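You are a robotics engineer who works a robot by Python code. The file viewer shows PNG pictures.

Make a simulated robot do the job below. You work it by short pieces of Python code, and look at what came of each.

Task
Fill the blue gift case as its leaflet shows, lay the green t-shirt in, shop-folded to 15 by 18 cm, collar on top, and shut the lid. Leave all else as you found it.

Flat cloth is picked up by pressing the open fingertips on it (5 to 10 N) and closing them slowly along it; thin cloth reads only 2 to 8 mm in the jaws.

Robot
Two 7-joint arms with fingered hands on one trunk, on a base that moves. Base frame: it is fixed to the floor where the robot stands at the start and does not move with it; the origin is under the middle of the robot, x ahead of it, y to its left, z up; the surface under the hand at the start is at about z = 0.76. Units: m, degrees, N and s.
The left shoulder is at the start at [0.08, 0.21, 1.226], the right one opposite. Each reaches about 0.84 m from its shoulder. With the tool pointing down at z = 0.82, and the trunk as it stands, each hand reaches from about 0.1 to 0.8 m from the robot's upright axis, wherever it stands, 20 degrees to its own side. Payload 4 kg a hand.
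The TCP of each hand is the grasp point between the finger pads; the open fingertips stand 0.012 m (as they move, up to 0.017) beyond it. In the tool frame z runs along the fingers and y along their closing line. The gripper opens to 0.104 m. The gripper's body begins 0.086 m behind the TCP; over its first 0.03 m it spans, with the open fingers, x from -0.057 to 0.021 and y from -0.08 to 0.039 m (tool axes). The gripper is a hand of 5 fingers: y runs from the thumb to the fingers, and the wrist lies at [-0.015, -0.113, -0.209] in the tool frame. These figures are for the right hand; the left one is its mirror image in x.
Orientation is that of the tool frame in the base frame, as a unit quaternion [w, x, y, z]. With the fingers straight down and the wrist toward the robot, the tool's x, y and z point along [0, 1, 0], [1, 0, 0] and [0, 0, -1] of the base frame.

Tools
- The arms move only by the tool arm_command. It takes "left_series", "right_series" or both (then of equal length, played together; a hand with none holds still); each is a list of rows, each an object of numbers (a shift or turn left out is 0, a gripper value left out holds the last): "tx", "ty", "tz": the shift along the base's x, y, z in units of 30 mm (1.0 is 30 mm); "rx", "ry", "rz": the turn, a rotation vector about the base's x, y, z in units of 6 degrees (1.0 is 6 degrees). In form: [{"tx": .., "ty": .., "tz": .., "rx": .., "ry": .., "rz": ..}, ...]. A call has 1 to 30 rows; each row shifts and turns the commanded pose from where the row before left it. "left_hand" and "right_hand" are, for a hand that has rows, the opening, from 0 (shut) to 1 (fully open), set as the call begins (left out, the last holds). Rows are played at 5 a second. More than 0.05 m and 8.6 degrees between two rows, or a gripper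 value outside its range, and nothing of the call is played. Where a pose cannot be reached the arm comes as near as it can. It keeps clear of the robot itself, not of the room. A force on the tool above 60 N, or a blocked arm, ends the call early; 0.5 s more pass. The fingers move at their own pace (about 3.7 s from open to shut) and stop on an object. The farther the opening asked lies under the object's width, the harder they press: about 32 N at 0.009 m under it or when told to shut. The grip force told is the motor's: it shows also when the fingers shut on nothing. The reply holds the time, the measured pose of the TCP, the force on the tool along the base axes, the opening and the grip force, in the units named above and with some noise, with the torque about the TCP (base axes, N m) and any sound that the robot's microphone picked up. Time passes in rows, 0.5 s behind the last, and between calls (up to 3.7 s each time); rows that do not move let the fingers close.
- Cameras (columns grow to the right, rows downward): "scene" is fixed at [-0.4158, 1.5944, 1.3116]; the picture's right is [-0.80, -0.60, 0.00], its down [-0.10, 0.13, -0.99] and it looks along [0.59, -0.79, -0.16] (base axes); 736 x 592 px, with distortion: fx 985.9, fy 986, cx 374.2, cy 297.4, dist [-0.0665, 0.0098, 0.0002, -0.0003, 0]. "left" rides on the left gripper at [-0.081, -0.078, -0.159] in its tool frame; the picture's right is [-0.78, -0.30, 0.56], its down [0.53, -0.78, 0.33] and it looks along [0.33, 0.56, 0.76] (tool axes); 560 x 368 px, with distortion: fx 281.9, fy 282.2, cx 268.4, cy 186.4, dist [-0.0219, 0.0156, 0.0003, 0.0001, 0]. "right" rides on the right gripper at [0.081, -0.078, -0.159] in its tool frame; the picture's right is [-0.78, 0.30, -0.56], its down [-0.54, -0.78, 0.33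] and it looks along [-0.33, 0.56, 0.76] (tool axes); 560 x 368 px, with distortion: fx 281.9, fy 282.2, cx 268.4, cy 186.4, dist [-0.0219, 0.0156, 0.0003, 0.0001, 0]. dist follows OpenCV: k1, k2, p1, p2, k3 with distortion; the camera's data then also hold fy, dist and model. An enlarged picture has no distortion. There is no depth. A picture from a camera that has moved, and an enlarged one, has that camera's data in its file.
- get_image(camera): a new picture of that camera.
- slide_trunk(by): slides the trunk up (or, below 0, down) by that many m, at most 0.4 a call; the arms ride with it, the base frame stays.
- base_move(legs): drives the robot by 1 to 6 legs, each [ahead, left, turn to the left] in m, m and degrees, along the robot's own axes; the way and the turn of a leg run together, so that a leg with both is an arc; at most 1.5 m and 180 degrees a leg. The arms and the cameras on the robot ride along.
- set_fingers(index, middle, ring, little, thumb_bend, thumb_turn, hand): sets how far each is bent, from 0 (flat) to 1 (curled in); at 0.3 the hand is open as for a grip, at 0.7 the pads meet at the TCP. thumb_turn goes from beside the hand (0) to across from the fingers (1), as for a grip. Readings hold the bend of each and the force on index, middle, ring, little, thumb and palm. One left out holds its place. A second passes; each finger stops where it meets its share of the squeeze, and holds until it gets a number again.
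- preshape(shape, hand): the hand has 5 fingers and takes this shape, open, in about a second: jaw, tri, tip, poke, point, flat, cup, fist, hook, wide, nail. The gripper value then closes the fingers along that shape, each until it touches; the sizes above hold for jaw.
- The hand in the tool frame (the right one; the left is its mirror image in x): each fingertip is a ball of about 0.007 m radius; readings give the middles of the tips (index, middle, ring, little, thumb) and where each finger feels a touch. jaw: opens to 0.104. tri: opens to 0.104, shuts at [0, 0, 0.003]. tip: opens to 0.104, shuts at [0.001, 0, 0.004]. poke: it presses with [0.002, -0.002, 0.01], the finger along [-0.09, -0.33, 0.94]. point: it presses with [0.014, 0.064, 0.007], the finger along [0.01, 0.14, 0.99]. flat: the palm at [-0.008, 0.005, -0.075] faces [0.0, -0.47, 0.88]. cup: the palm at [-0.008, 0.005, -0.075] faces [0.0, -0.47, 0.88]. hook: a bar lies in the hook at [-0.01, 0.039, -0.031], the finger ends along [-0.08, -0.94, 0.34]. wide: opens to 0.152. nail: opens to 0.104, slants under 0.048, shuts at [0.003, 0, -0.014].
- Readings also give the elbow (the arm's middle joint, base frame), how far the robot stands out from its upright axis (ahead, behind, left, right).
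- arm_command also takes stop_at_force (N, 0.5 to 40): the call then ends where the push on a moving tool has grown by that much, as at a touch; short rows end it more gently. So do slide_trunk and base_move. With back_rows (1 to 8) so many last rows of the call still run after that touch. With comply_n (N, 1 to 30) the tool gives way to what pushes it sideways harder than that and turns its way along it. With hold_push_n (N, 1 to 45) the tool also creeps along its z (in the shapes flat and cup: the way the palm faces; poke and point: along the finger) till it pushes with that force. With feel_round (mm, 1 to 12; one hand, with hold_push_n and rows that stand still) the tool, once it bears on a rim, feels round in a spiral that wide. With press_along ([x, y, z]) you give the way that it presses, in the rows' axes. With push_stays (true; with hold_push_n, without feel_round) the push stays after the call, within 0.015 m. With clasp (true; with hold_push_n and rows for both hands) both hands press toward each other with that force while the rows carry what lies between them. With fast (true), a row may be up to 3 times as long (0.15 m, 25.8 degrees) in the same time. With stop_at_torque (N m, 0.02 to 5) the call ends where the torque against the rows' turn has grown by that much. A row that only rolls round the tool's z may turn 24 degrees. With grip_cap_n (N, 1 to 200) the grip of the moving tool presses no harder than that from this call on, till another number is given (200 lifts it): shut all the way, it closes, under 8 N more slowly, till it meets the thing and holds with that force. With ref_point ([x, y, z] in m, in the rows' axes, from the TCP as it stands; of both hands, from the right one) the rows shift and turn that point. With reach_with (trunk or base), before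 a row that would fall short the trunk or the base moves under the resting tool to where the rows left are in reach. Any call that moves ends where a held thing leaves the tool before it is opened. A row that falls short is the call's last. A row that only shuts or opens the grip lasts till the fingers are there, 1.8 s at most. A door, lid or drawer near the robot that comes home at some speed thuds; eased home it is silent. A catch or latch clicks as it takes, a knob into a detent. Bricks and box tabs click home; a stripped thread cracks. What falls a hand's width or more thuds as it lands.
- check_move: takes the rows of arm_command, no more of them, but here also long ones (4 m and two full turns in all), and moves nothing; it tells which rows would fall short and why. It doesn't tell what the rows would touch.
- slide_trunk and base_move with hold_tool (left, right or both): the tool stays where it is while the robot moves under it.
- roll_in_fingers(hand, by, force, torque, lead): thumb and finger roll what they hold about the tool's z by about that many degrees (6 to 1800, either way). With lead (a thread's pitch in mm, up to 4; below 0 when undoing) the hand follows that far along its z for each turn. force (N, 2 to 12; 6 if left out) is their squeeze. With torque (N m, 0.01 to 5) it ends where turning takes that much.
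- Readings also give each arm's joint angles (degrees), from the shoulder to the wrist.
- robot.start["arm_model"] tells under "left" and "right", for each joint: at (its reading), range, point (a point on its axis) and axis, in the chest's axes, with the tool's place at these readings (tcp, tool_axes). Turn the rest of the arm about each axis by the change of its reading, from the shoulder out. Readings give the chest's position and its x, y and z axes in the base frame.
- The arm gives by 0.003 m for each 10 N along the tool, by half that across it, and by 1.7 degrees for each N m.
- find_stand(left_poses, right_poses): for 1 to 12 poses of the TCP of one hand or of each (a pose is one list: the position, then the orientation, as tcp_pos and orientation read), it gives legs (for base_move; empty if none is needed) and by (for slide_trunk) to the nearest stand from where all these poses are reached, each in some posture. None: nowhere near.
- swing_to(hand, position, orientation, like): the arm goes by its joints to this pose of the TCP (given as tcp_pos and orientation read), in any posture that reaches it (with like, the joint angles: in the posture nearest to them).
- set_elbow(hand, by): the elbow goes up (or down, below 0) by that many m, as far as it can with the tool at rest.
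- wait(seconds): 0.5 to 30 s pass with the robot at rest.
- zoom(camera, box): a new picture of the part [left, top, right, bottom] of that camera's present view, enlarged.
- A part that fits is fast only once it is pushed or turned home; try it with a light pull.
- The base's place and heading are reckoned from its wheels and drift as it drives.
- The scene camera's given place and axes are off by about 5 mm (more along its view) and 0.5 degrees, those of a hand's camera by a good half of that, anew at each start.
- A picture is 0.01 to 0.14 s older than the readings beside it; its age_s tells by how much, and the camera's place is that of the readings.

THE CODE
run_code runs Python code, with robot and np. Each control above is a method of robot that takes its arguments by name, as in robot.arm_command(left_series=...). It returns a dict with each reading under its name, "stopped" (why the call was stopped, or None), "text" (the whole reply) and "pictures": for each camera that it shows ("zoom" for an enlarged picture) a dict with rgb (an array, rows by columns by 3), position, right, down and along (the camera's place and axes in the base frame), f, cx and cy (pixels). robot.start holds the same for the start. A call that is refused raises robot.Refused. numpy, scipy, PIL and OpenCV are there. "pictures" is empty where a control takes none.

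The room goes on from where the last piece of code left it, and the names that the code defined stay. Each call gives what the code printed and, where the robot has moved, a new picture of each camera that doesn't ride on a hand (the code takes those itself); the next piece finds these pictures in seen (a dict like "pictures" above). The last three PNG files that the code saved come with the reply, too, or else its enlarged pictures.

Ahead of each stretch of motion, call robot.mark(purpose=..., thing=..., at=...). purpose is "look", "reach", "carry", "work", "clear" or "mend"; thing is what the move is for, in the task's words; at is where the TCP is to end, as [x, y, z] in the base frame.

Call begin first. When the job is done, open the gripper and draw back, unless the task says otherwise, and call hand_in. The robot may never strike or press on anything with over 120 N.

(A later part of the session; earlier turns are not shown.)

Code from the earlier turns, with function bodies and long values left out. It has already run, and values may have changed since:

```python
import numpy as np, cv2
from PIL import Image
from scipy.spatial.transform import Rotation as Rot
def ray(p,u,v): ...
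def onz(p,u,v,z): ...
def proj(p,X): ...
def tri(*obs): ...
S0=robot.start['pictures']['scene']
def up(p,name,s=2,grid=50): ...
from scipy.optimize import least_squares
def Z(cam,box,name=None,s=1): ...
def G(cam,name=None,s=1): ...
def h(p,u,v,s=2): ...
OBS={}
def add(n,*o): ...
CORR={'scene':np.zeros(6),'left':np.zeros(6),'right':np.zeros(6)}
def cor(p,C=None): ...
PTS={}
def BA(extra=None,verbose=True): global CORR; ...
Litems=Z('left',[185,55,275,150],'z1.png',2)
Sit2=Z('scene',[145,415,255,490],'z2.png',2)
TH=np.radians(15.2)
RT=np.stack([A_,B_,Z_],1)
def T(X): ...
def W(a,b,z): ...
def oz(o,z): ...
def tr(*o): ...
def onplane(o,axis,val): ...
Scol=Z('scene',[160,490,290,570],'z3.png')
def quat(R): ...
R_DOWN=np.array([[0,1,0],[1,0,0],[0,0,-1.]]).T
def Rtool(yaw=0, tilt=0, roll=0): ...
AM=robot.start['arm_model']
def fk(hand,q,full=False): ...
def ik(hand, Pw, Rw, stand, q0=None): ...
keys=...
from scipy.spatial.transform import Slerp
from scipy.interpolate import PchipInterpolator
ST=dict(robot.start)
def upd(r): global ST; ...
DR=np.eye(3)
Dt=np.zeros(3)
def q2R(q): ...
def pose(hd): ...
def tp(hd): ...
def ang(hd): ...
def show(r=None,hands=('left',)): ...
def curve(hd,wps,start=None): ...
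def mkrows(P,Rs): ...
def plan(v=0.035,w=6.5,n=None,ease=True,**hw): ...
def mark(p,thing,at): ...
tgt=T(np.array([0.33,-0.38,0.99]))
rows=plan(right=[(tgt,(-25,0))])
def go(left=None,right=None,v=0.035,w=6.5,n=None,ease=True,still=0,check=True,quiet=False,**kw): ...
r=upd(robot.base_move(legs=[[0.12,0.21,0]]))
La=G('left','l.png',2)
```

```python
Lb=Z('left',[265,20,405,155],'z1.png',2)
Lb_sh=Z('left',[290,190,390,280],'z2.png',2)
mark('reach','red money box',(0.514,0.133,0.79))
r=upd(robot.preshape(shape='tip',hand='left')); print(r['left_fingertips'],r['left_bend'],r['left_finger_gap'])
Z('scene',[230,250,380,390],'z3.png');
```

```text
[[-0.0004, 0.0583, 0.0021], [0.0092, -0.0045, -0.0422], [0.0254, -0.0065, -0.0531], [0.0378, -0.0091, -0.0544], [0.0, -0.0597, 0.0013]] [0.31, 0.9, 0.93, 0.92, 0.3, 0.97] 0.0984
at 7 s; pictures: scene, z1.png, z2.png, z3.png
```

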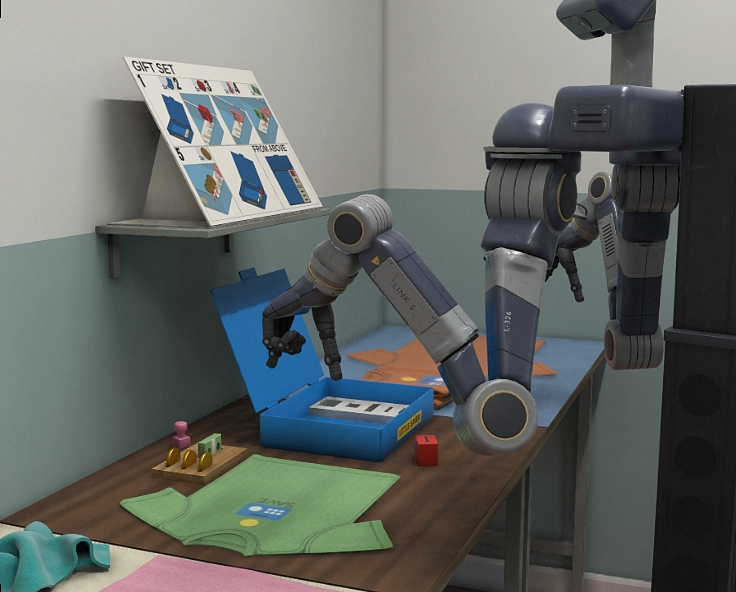

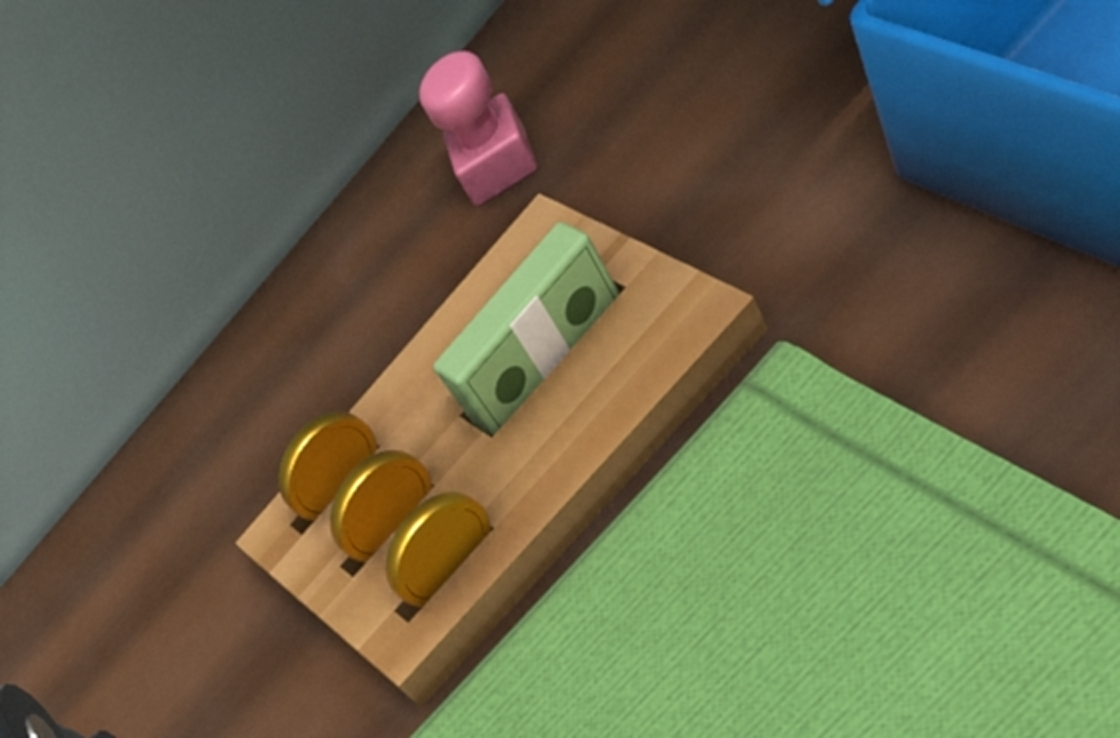

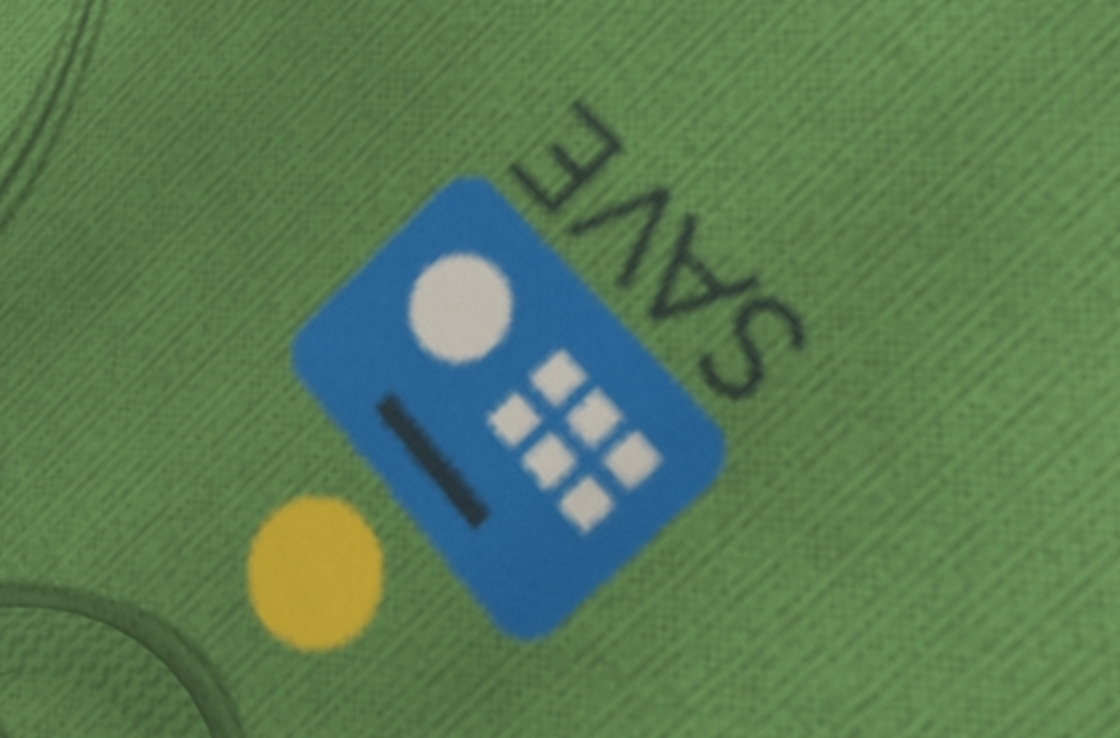

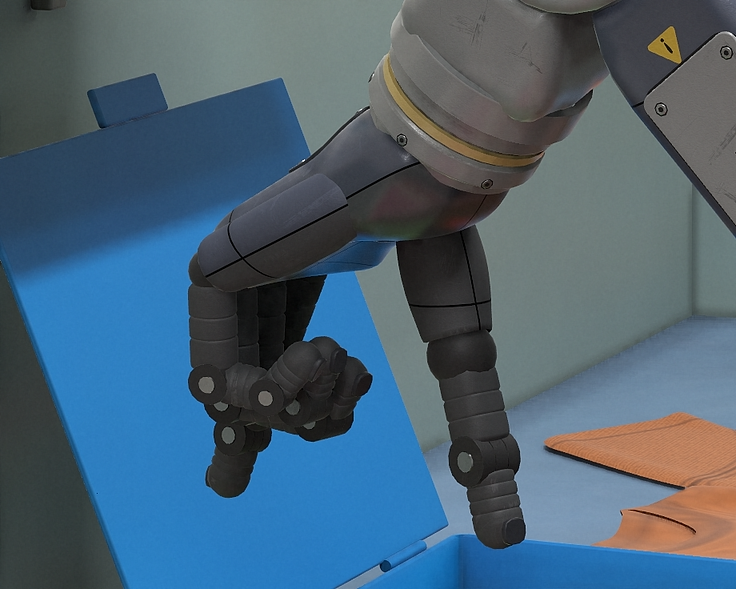

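```python
EPOCH=1; DRIFT={0:np.zeros(3),1:np.zeros(3)}; PIV={0:np.zeros(3),1:np.array([0.118,0.204,0])}
for p_ in (La,Lb,Lb_sh): p_['ep']=1
def Z(cam,box,name=None,s=1):
    z=robot.zoom(camera=cam,box=[int(b) for b in box]); p=z['pictures']['zoom']; p['cam']=cam; p['ep']=EPOCH
    if name: up(p,name,s)
    return p
def G(cam,name=None,s=1):
    p=robot.get_image(camera=cam)['pictures'][cam]; p['cam']=cam; p['ep']=EPOCH
    if name: up(p,name,s)
    return p
def dmat(ep,D=None):
    d=(D or DRIFT)[ep]; R=Rot.from_euler('z',d[2]).as_matrix(); return R,PIV[ep]-R@PIV[ep]+np.array([d[0],d[1],0])
def cor(p,C=None,D=None):
    C=C or CORR; c=C[p['cam']]
    M=np.stack([p['right'],p['down'],p['along']],1)
    U,_,Vt=np.linalg.svd(M); M=U@Vt; pos=np.array(p['position'],float)
    if p['cam']!='scene':
        R,t=dmat(p.get('ep',0),D); M=R@M; pos=R@pos+t
    q=dict(p); q['position']=pos+M@c[:3]
    q['right'],q['down'],q['along']=(M@Rot.from_rotvec(c[3:]).as_matrix()).T
    return q
def BA(verbose=False):
    global CORR,DRIFT,DR,Dt
    names=[n for n in OBS if len(OBS[n])>1]
    X0=np.array([tri(*[(cor(p),u,v) for p,u,v in OBS[n]])[0] for n in names])
    cams=['scene','left','right']; eps=[e for e in DRIFT if e>0]; k=18+3*len(eps)
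    sig={'scene':np.array([.004,.004,.008,.006,.006,.006]),'left':np.array([.002,.002,.003,.0035,.0035,.0035])}; sig['right']=sig['left']
    pics={}
    for i,n in enumerate(names):
        for p,u,v in OBS[n]: pics.setdefault(id(p),[p,[],[]]); pics[id(p)][1].append(i); pics[id(p)][2].append((u,v))
    def unp(x):
        C={c:x[6*i:6*i+6] for i,c in enumerate(cams)}; D={0:np.zeros(3)}; D.update({e:x[18+3*i:21+3*i] for i,e in enumerate(eps)}); return C,D,x[k:].reshape(-1,3)
    def res(x):
        C,D,X=unp(x); r=[]
        for p,idx,uv in pics.values():
            q=cor(p,C,D); P=X[idx]; dist=np.linalg.norm(P-q['position'],axis=1)[:,None]
            r.append(((proj(q,P)-uv)/p['f']*dist/0.0004).ravel())
        for c in cams: r.append(C[c]/sig[c])
        for e in eps: r.append(D[e]/0.02)
        return np.concatenate(r)
    s=least_squares(res,np.r_[np.concatenate([CORR[c] for c in cams]),np.concatenate([DRIFT[e] for e in eps]),X0.ravel()],loss='soft_l1',x_scale=0.001)
    CORR,DRIFT,X=unp(s.x); DR,Dt=dmat(EPOCH)
    for n,P in zip(names,X):
        PTS[n]=P; e=tri(*[(cor(p),u,v) for p,u,v in OBS[n]])[1]
        if verbose or max(e)>0.0006: print(n,T(P),e)
    print(CORR,DRIFT,s.cost)
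add('rackNR',h(Lb,753,296)); add('rackFR',h(Lb,539,193),h(Litems,582,272)); add('rackFL',h(Lb,235,543),h(Sit2,89,806)); add('rackNL',h(Lb,399,685),h(Sit2,788,903))
add('bandT1',h(Lb,537,295)); add('bandT2',h(Lb,510,323)); add('dot1',h(Lb,580,305)); add('nslotNR',h(Lb,625,287))
add('s3NL',h(Lb,409,621),h(Sit2,752,844)); add('s3FL',h(Lb,394,610),h(Sit2,693,838)); add('s2NL',h(Lb,352,575),h(Sit2,533,815))
add('yel',h(Lb_sh,315,573),(Scol,505,251)); add('wht',h(Lb_sh,460,307),(Scol,541,171))
BA(True)
```

```text
insFL [ 0.8088 -0.035   0.7828] [0.0002, 0.0002, 0.0]
p1FL [ 0.7999 -0.0538  0.7829] [0.0001, 0.0001, 0.0001]
p1NL [ 0.7649 -0.0538  0.783 ] [0.0003, 0.0002, 0.0001]
p1FR [ 0.8005 -0.1006  0.7829] [0.0002, 0.0002]
p1NR [ 0.7652 -0.1007  0.7828] [0.0001, 0.0001]
p2FL [ 0.7461 -0.0646  0.7828] [0.0001, 0.0002, 0.0001]
p2NL [ 0.721  -0.0646  0.7828] [0.0002, 0.0001, 0.0003]
p2FR [ 0.7466 -0.0899  0.7824] [0.0002, 0.0002]
p2NR [ 0.7214 -0.0902  0.7826] [0.0002, 0.0002]
p3FL [ 0.7012 -0.0488  0.7824] [0.0001, 0.0001, 0.0]
p3NL [ 0.6862 -0.0488  0.7824] [0.0002, 0.0002, 0.0001]
p3FR [ 0.7014 -0.1059  0.7825] [0.0002, 0.0002]
p3NR [ 0.6864 -0.1062  0.7825] [0.0, 0.0]
p4FL [ 0.6632 -0.0588  0.7822] [0.0001, 0.0001, 0.0001]
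p4NL [ 0.6559 -0.0588  0.7822] [0.0, 0.0, 0.0]
p4FR [ 0.6639 -0.0961  0.782 ] [0.0002, 0.0002]
p4NR [ 0.6566 -0.0961  0.7821] [0.0, 0.0]
p5FL [ 0.6351 -0.0588  0.7823] [0.0001, 0.0002, 0.0]
p5NL [ 0.6279 -0.0587  0.7825] [0.0001, 0.0001]
p5FR [ 0.6354 -0.0957  0.7823] [0.0, 0.0]
labTR [ 0.5821 -0.0439  0.7991] [0.0003, 0.0002, 0.0002]
labBR [ 0.5823 -0.0443  0.7769] [0.0001, 0.0001, 0.0001]
labTL [0.5821 0.0862 0.799 ] [0.0, 0.0]
labBL [0.5819 0.0863 0.7772] [0.0001, 0.0001]
rs1 [0.5221 0.1202 0.8021] [0.0001, 0.0, 0.0001]
rs2 [0.5184 0.1186 0.8022] [0.0001, 0.0, 0.0]
rs3 [0.5056 0.1458 0.802 ] [0.0, 0.0]
rs4 [0.5092 0.1476 0.802 ] [0.0001, 0.0001]
rackNR [0.8071 0.2196 0.7781] [0.0003, 0.0001, 0.0002]
bandT1 [0.8472 0.2576 0.803 ] [0.0001, 0.0002, 0.0001]
bandT2 [0.8474 0.2687 0.803 ] [0.0004, 0.0001, 0.0004]
dot1 [0.8474 0.2482 0.7863] [0.0001, 0.0001, 0.0]
nslotNR [0.8459 0.2343 0.7785] [0.0001, 0.0002, 0.0002]
hemnear [0.5278 0.2231 0.7648] [0.0002, 0.0002]
rackFR [0.9025 0.2213 0.7785] [0.0001, 0.0001]
rackFL [0.9001 0.3696 0.7787] [0.0001, 0.0001]
rackNL [0.8043 0.3676 0.7782] [0.0, 0.0]
s3NL [0.8189 0.3514 0.7781] [0.0001, 0.0001]
s3FL [0.8268 0.3518 0.778 ] [0.0001, 0.0001]
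s2NL [0.8492 0.3521 0.7784] [0.0002, 0.0002]
yel [0.6622 0.4827 0.7663] [0.0, 0.0]
wht [0.6789 0.4322 0.7664] [0.0, 0.0]
{'scene': array([-0.0013, -0.    ,  0.002 , -0.003 ,  0.0014,  0.0031]), 'left': array([ 0.0002,  0.0006, -0.0003,  0.0003, -0.0048, -0.0002]), 'right': array([ 0.0003, -0.0001,  0.0001, -0.0016,  0.0008, -0.0054])} {0: array([0., 0., 0.]), 1: array([ 0.0004,  0.0006, -0.0013])} 9.776352188822802
at 7 s; pictures: none, as the robot has not moved
```

```python
mark('reach','red money box',(0.514,0.133,0.79))
r=upd(robot.slide_trunk(by=-0.05)); show(r)
go(left=[((0.565,0.29,0.90),(-10,0))],v=0.02,left_hand=0.56)
print(ST['left_fingertips'],ST['left_bend'])
Lc1=G('left','l.png',2)
u,v=proj(cor(S0),pose('left')[0])[0]
Sh=Z('scene',[u-60,v-75,u+60,v+21],'z1.png',2)
```

```text
t 8.2 stopped: None
left tcp [0.5999 0.4306 0.9333] ang [-15.2  -0.2   0. ] F [-0.  -0.8 -0.6] gap 0.0982 grip 0.1 ff [0.0, 0.0, 0.0, 0.0, 0.0, 0.0] q [93.4, 27.4, -50.9, 126.7, 45.2, -104.1, -12.5]
t 10.9 stopped: None
left tcp [0.5654 0.2905 0.8995] ang [-10.2  -0.2   0.2] F [ 1.1 -0.9 -1.2] gap 0.057 grip 0.0 ff [0.1, 0.0, 0.1, 0.0, 0.0, 0.0] q [81.4, -9.4, -70.5, 139.7, -3.7, -99.7, -10.9]
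  | left joints allow a turn about the tool's z of: [250.0, -100.0]
[[0.0003, 0.0348, 0.0034], [0.0087, -0.0038, -0.047], [0.0252, -0.0067, -0.0557], [0.0355, -0.008, -0.0608], [0.0, -0.0371, 0.0026]] [0.48, 0.93, 0.95, 0.96, 0.48, 1.0]
at 11 s; pictures: scene, l.png, z1.png
```

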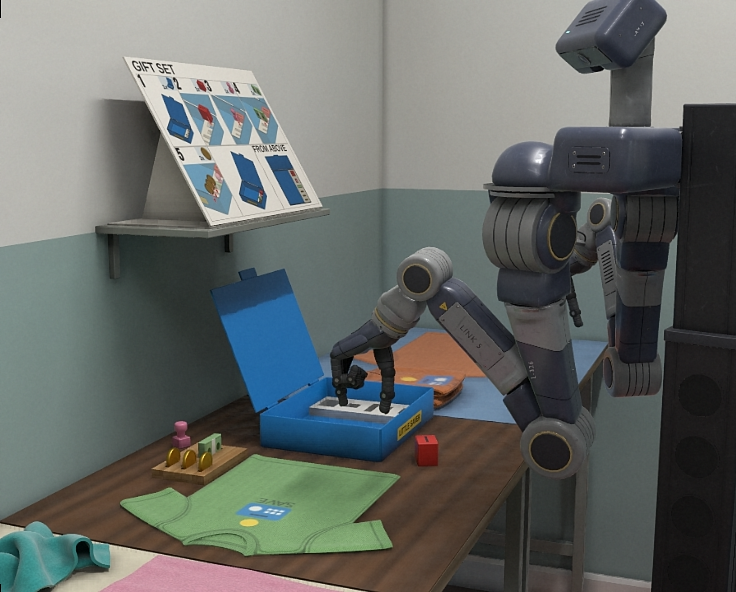

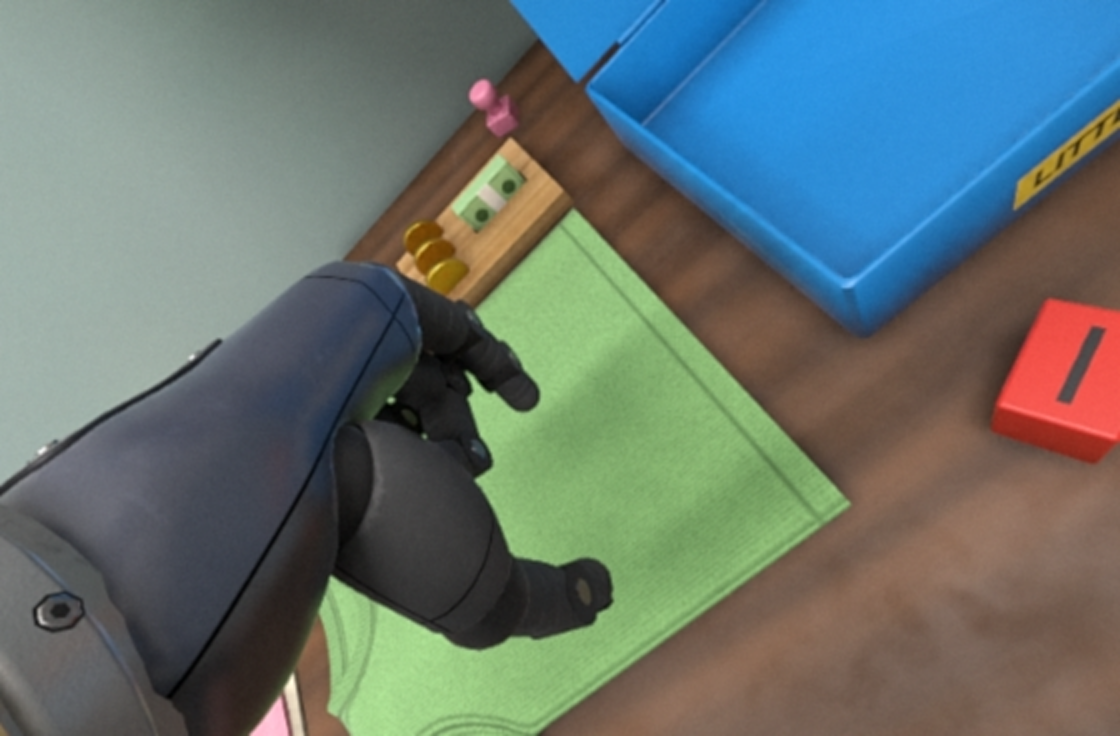

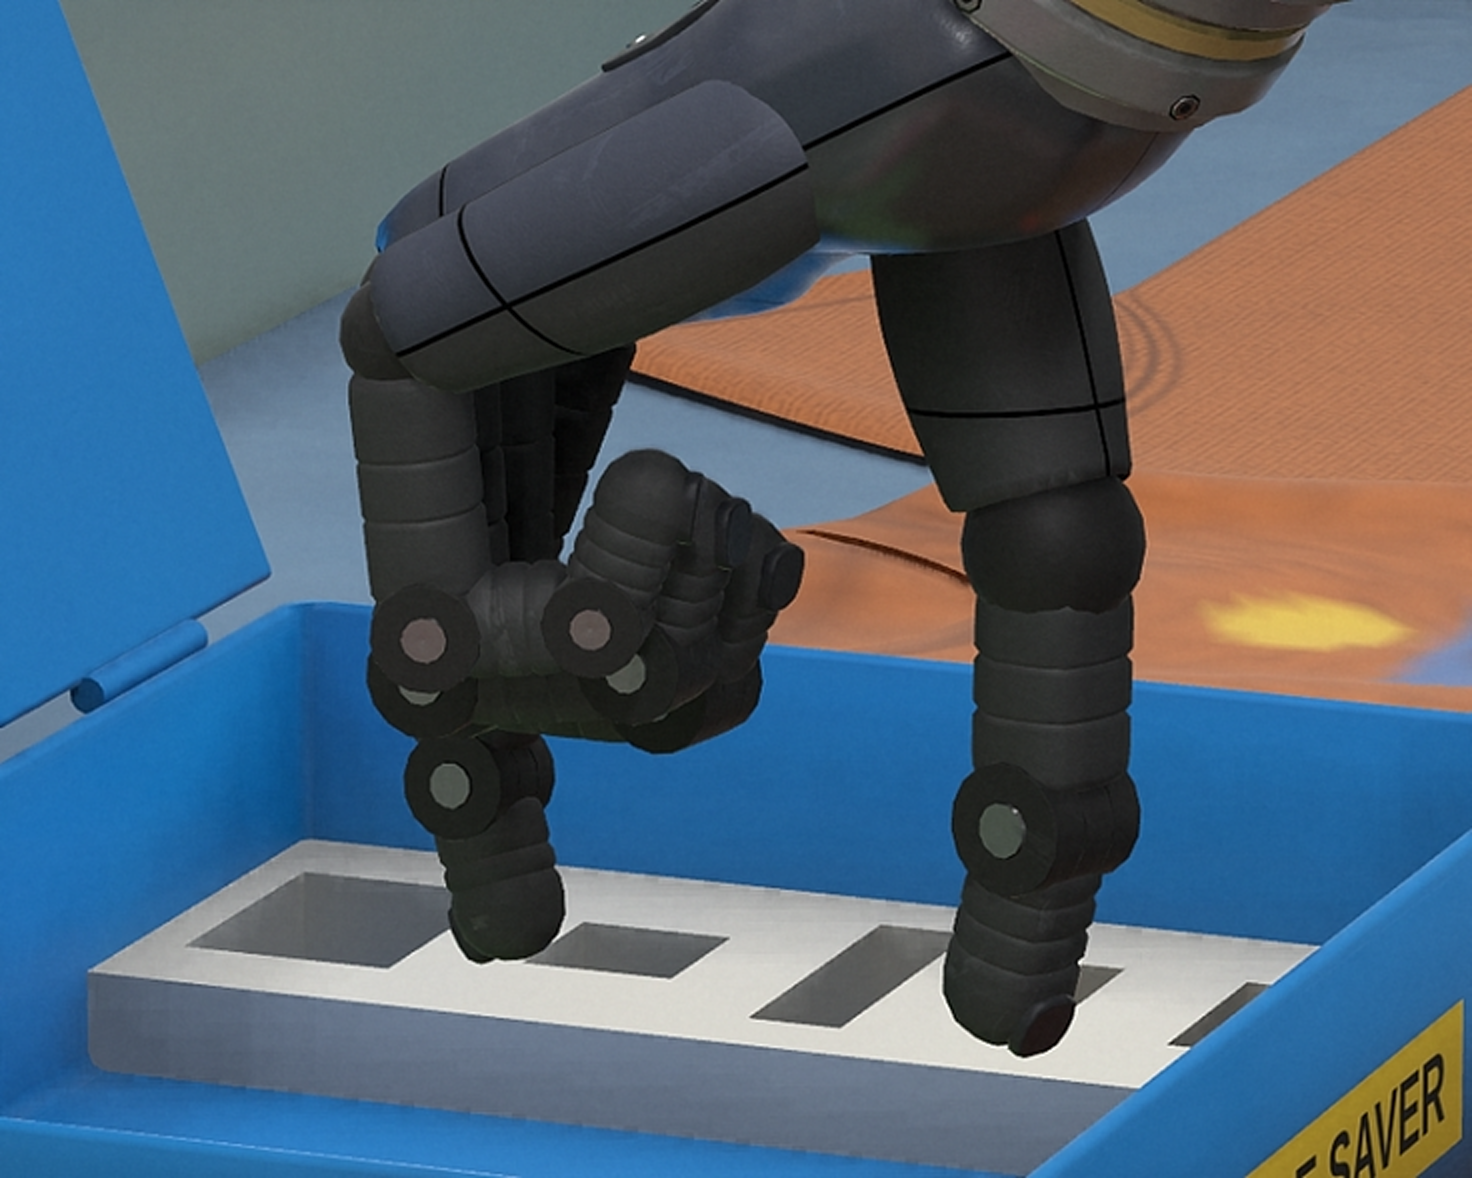

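```python
def tcp_for(M,o,off=(0,-0.001,0.003)): return T(W(*M)-Rtool(*o)@np.array(off))
stand=(0.118,0.204,0,1.175)
oR=(-64.6,0,30); pR=tcp_for((0.5138,0.133,0.793),oR)
for p,o in [(pR,oR),((0.7826,-0.077,0.80),(-90,0,30)),((0.7826,-0.077,0.87),(-90,0,30))]:
    print(ik('left',W(*p),Rtool(*o),stand,ST['left_joint angles']))
mark('reach','red money box',pR)
go(left=[(pR+[0.005,0.05,0.075],(-45,0,20)),(pR+[0,0,0.035],oR)],v=0.025,w=6)
Lc2=G('left','l.png',2)
Z('scene',[380,385,480,475],'z1.png');
```

```text
(array([ 25.5855, -34.5394, -46.9946, 121.4546, -22.0897, -49.6316,
       -47.1874]), np.float64(0.00021250792892937335), array([0.1166, 0.3287, 0.9357]), array([0.3814, 0.1947, 0.9842]))
(array([ -3.5661,  53.5284, -52.1762,  46.6958,  42.4025, -41.0619,
       -47.6791]), np.float64(0.0004106143222442307), array([0.5242, 0.2867, 0.9877]), array([0.691 , 0.0365, 0.9886]))
(array([ -1.8689,  57.5823, -50.1429,  54.6229,  41.1252, -51.3067,
       -44.0743]), np.float64(0.00033139851911726485), array([0.5376, 0.2893, 1.0043]), array([0.691 , 0.0365, 1.0586]))
t 14.6 stopped: None
left tcp [0.5124 0.1308 0.8306] ang [-64.8   0.3  29.6] F [ 0.6 -0.9 -0.1] gap 0.057 grip 0.0 ff [0.0, 0.1, 0.0, 0.0, 0.0, 0.0] q [16.7, -27.9, -47.4, 127.2, -25.0, -60.2, -38.1]
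  | left joints allow a turn about the tool's z of: [250.0, -10.0]
at 15 s; pictures: scene, l.png, z1.png
```

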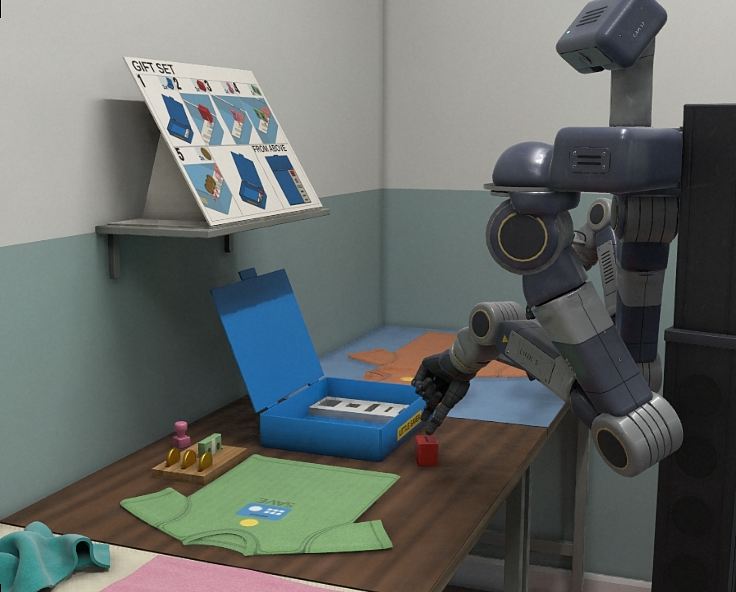

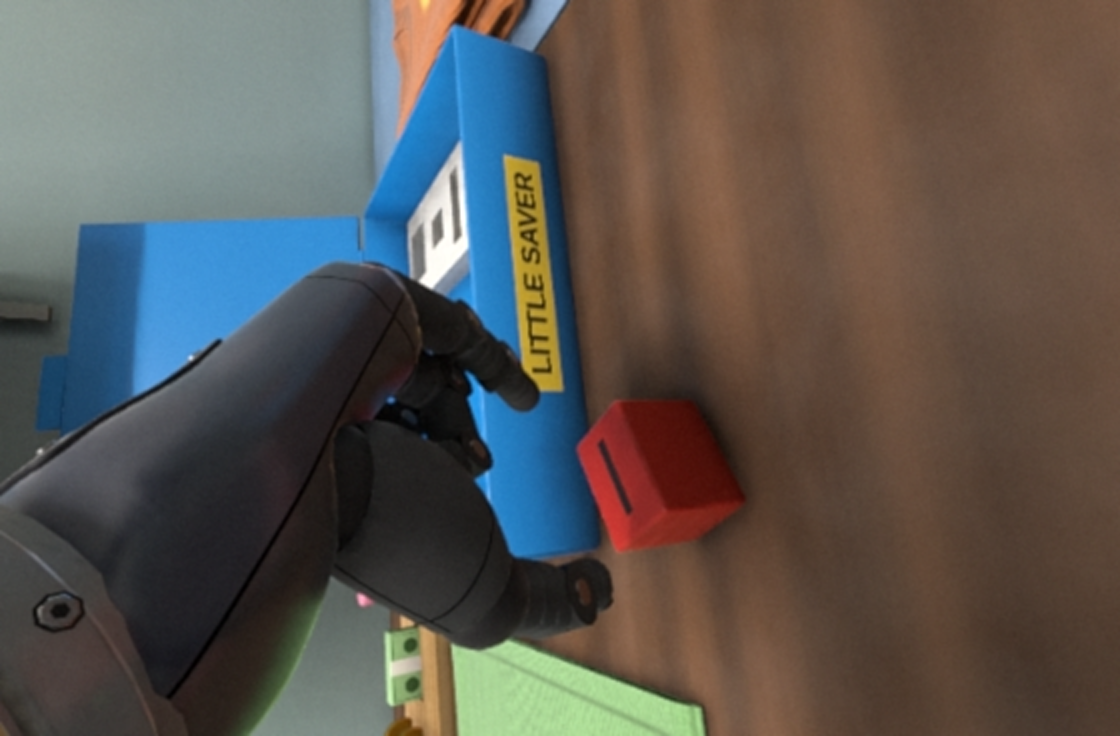

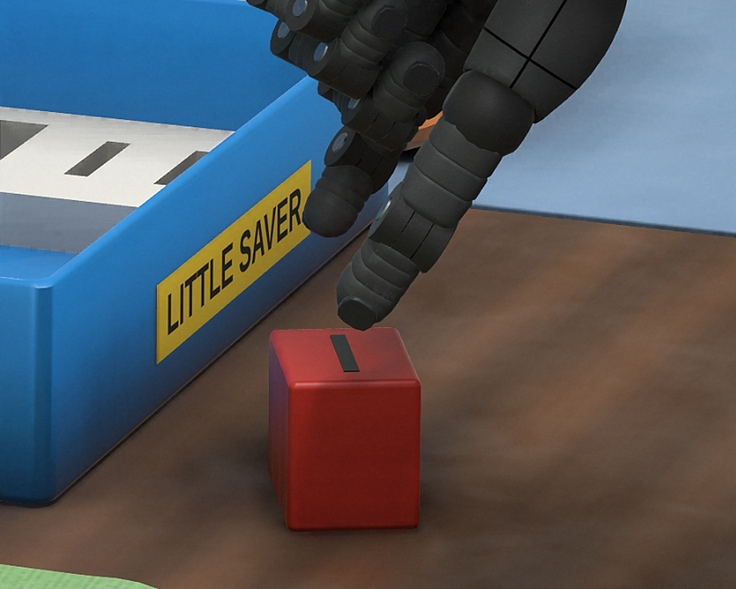

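```python
def boxedges(c,dims,yaw=0,R=None):
    R=RT@Rot.from_euler('z',yaw,degrees=True).as_matrix() if R is None else R
    C=W(*c); V=[C+R@(np.array([i,j,k])*np.array(dims)/2) for i in(-1,1) for j in(-1,1) for k in(-1,1)]
    return [(V[i],V[j]) for i in range(8) for j in range(i) if bin(i^j).count('1')==1]
def tips(hd):
    P,R=pose(hd); return [P+R@np.array(t) for t in ST[hd+'_fingertips']]
def ov(p,name,edges=(),balls=(),pts=(),s=2):
    q=cor(p); im=cv2.resize(p['rgb'],None,fx=s,fy=s,interpolation=cv2.INTER_CUBIC).copy()
    f=lambda X:(proj(q,X)[0]+.5)*s-.5
    I=lambda x:tuple(int(round(c*16)) for c in np.clip(x,-5000,5000))
    for a,b in edges: cv2.line(im,I(f(a)),I(f(b)),(0,255,255),1,cv2.LINE_AA,4)
    for b in balls:
        rr=0.007*q['f']*s/((b-q['position'])@q['along']); cv2.circle(im,I(f(b)),int(rr*16),(255,255,0),1,cv2.LINE_AA,4)
    for b in pts: cv2.circle(im,I(f(b)),40,(255,0,255),-1,cv2.LINE_AA,4)
    Image.fromarray(im).save(name)
def Zat(cam,X,half,name=None,s=1):
    base=cor(G(cam)) ; u,v=proj(base,W(*X))[0]
    Wd,Ht=(736,592) if cam=='scene' else (560,368); hh=half*Ht/Wd
    u=np.clip(u,half,Wd-half); v=np.clip(v,hh,Ht-hh)
    return Z(cam,[u-half,v-hh,u+half,v+hh],name,s)
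redE=boxedges((0.5138,0.133,0.7815),(0.0325,0.0445,0.041),25.4)
t=tips('left')
p1_=Zat('scene',(0.514,0.133,0.805),45); ov(p1_,'z1.png',redE,[t[0],t[4]],s=1)
p2_=Zat('left',(0.514,0.133,0.805),110); ov(p2_,'z2.png',redE,[t[0],t[4]],pts=[PTS[n] for n in ['labTL','labBL','rs1','rs3']])
```

```text
at 15 s; pictures: z1.png, z2.png
```

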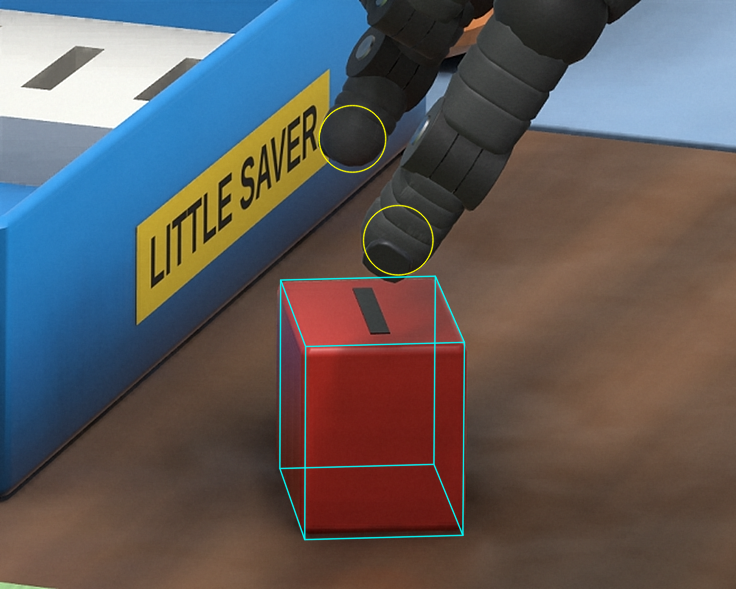

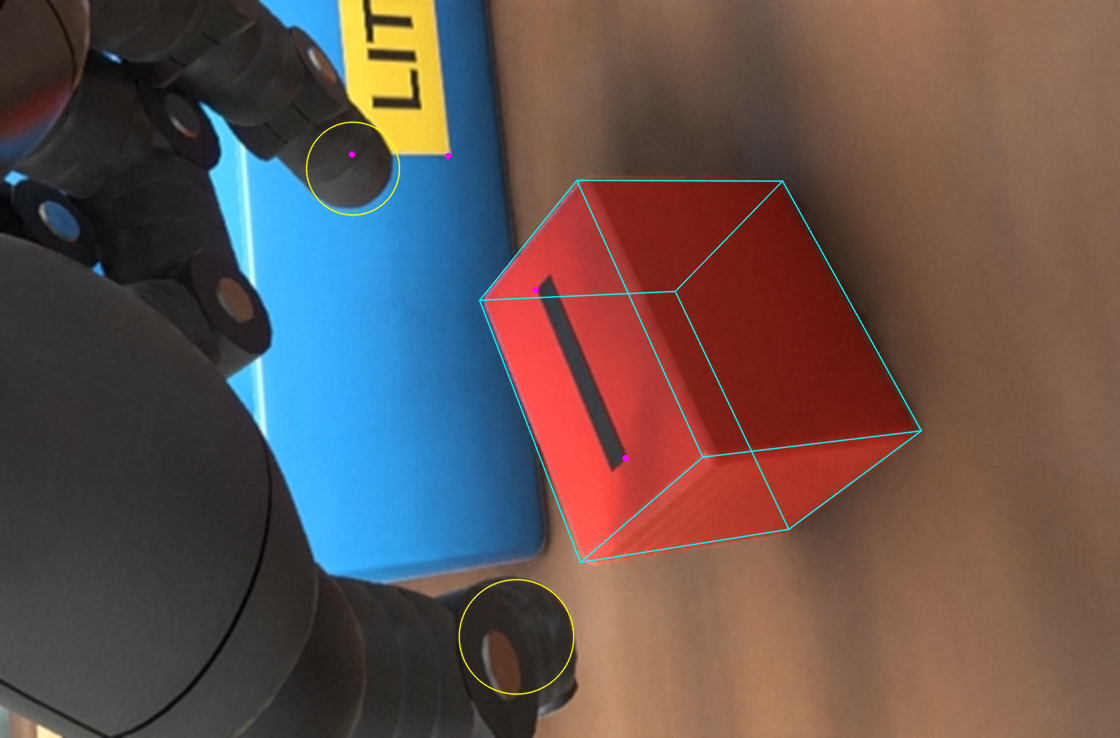

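```python
def grip(hd,val,n=5,**kw):
    r=upd(robot.arm_command(**{hd+'_series':[dict(tx=0)]*n,hd+'_hand':val},**kw)); show(r,(hd,)); return r
go(left=[(pR,oR)],v=0.012)
grip('left',0.0,n=3,grip_cap_n=10)
print(ST['left_fingertips'])
t=tips('left')
redE=boxedges((0.5138,0.133,0.782),(0.033,0.045,0.040),25.4)
p1_=Zat('scene',(0.514,0.133,0.795),45); ov(p1_,'z1.png',redE,[t[0],t[4]],s=1)
p2_=Zat('left',(0.514,0.133,0.79),90); ov(p2_,'z2.png',redE,[t[0],t[4]])
```

```text
t 15.9 stopped: None
left tcp [0.5133 0.1318 0.7957] ang [-64.6  -0.2  30.1] F [ 1.1 -1.1  0.2] gap 0.057 grip 0.1 ff [0.0, 0.0, 0.1, 0.0, 0.0, 0.1] q [14.9, -30.2, -42.4, 121.9, -24.3, -52.2, -38.2]
  | left joints allow a turn about the tool's z of: [250.0, -10.0]
t 17.8 stopped: None
left tcp [0.5132 0.1319 0.7959] ang [-64.6  -0.2  30.2] F [ 1.1 -1.1  0.2] gap 0.0405 grip 10.6 ff [9.8, 0.1, 0.1, 0.1, 9.8, 0.0] q [14.9, -30.2, -42.4, 122.0, -24.4, -52.2, -38.2]
  | left joints allow a turn about the tool's z of: [250.0, -10.0]
[[-0.0003, 0.0275, 0.0037], [0.0095, -0.0041, -0.0548], [0.0248, -0.008, -0.0633], [0.0363, -0.0079, -0.0684], [0.0006, -0.0288, 0.0027]]
at 18 s; pictures: scene, z1.png, z2.png
```

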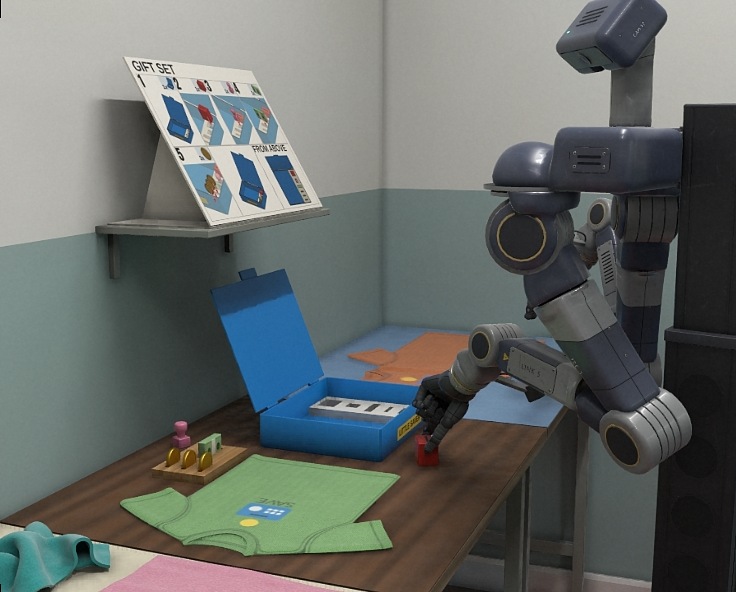

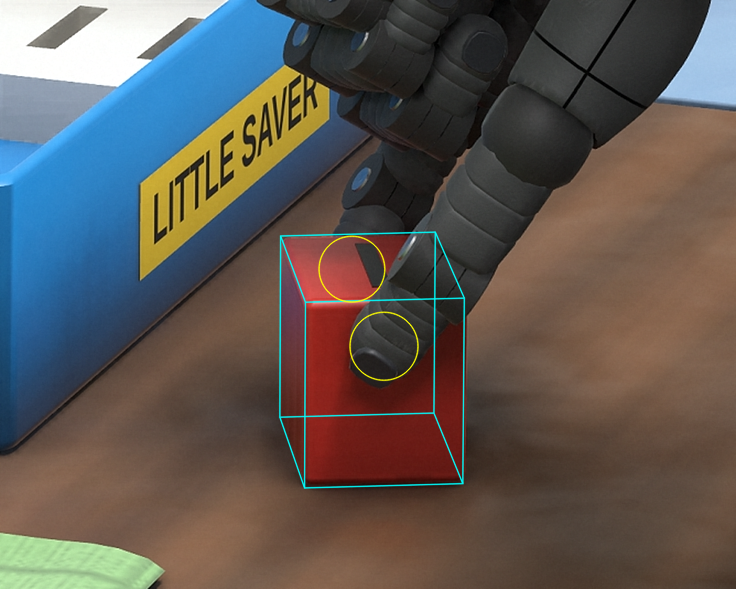

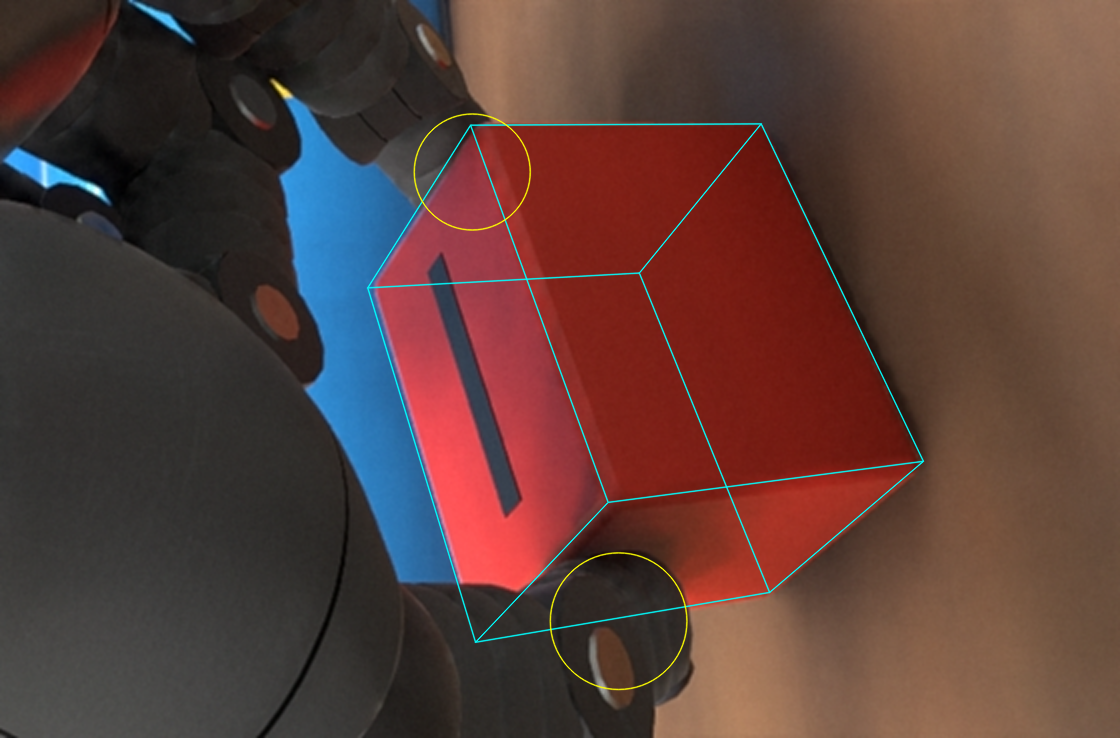

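```python
def Rz(y): return RT@Rot.from_euler('z',y,degrees=True).as_matrix()
def attach(hd,c,R):
    P,Rt=pose(hd); return (Rt.T@(W(*c)-P),Rt.T@R)
def held(hd,H):
    P,Rt=pose(hd); return T(P+Rt@H[0]),Rt@H[1]
def tool_for(H,c,R):
    Rt=R@H[1].T; return (T(W(*c)-Rt@H[0]),Rt)
def rect(c,d,z=0.7826):
    V=[W(c[0]+i*d[0]/2,c[1]+j*d[1]/2,z) for i,j in [(-1,-1),(-1,1),(1,1),(1,-1)]]; return [(V[i],V[i-1]) for i in range(4)]
POCK={1:((0.7826,-0.0772),(0.0352,0.0468)),2:((0.7338,-0.0773),(0.0252,0.0254)),3:((0.6938,-0.0774),(0.015,0.0572)),4:((0.6598,-0.0774),(0.0073,0.0372)),5:((0.6316,-0.0773),(0.0073,0.0372)),6:((0.6035,-0.0773),(0.0073,0.0372))}
PE=sum([rect(*POCK[k]) for k in POCK],[])
Hred=attach('left',(0.5138,0.133,0.782),Rz(25.4))
w1=tool_for(Hred,(0.516,0.13,0.835),Rz(25)); w2=tool_for(Hred,(0.58,0.07,0.875),Rz(15)); w3=tool_for(Hred,(0.755,-0.06,0.862),Rz(1)); w4=tool_for(Hred,(0.781,-0.0765,0.835),Rz(0.1)); w5=tool_for(Hred,(0.7826,-0.0772,0.809),Rz(0.1))
mark('carry','red money box',tool_for(Hred,(0.7826,-0.0772,0.79),Rz(0))[0])
go(left=[w1,w2,w3,w4,w5],v=0.025)
def look(H,dims,X,hs=40,hl=80):
    c,R=held('left',H); print('held at',c)
    E=boxedges(c,dims,R=R)+PE; t=tips('left')
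    a=Zat('scene',X,hs); ov(a,'z1.png',E,s=1)
    b=Zat('left',X,hl); ov(b,'z2.png',E); return a,b
a_,b_=look(Hred,(0.033,0.045,0.04),(0.7826,-0.077,0.80))
```

```text
t 23.1 stopped: None
left tcp [ 0.7817 -0.0776  0.8232] ang [-89.5  -0.2  30.1] F [ 2.  -1.3 -0.2] gap 0.0405 grip 9.7 ff [9.9, 0.0, 0.0, 0.0, 9.8, 0.0] q [-3.2, 52.8, -48.9, 52.4, 37.5, -46.3, -45.0]
  | left joints allow a turn about the tool's z of: [50.0, -120.0]
held at [ 0.7827 -0.0768  0.8093]
at 23 s; pictures: scene, z1.png, z2.png
```

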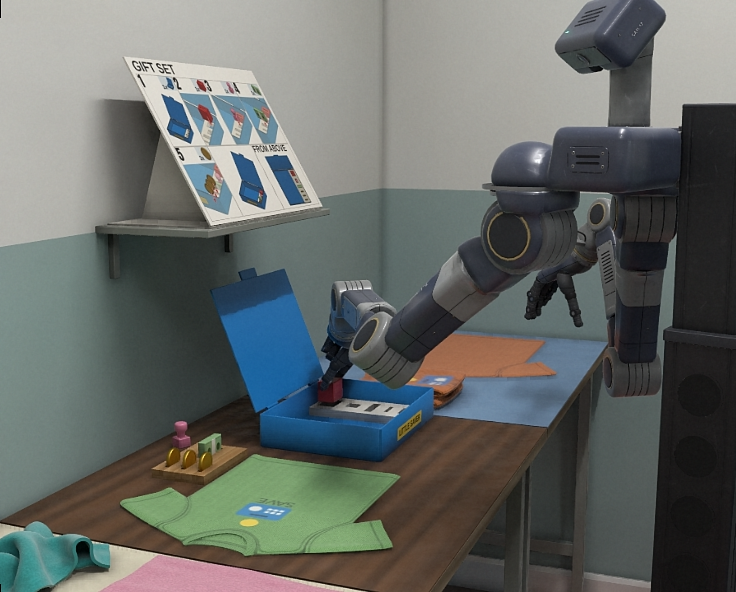

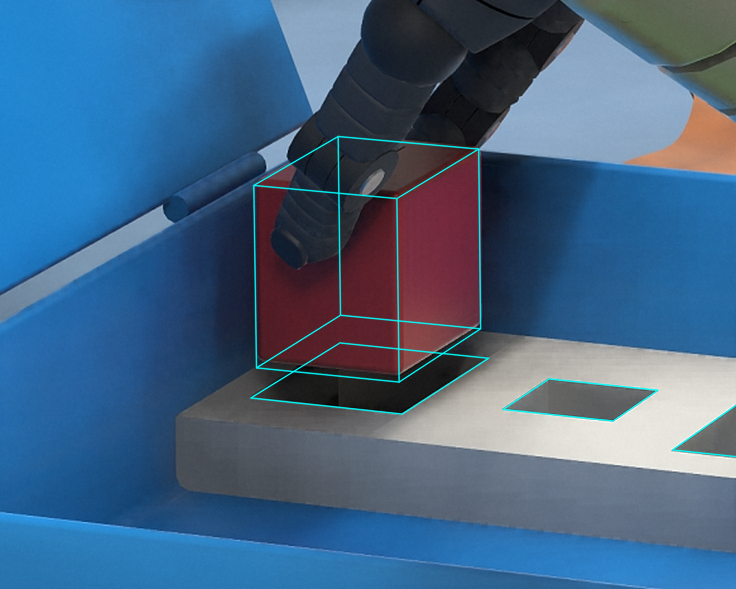

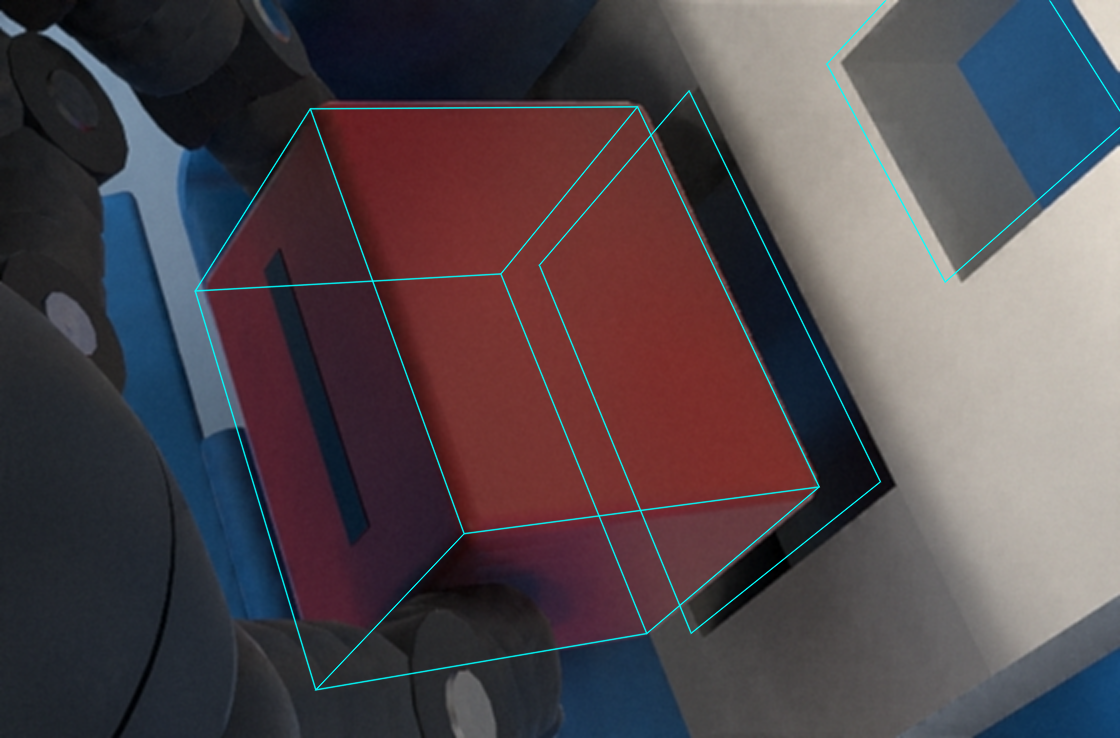

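```python
w=tool_for(Hred,(0.7825,-0.0768,0.787),Rz(0.1))
go(left=[w],n=6,stop_at_force=6)
a_,b_=look(Hred,(0.033,0.045,0.04),(0.7826,-0.077,0.795))
```

```text
t 24.7 stopped: None
left tcp [ 0.7809 -0.0773  0.8037] ang [-90.1   0.5  30.1] F [2.6 1.6 4.6] gap 0.0396 grip 10.4 ff [18.8, 0.0, 0.0, 0.0, 9.4, 0.0] q [-3.6, 51.4, -48.7, 50.0, 38.8, -42.9, -47.6]
  | left joints allow a turn about the tool's z of: [50.0, -120.0]
held at [ 0.782  -0.0767  0.7898]
at 25 s; pictures: scene, z1.png, z2.png
```

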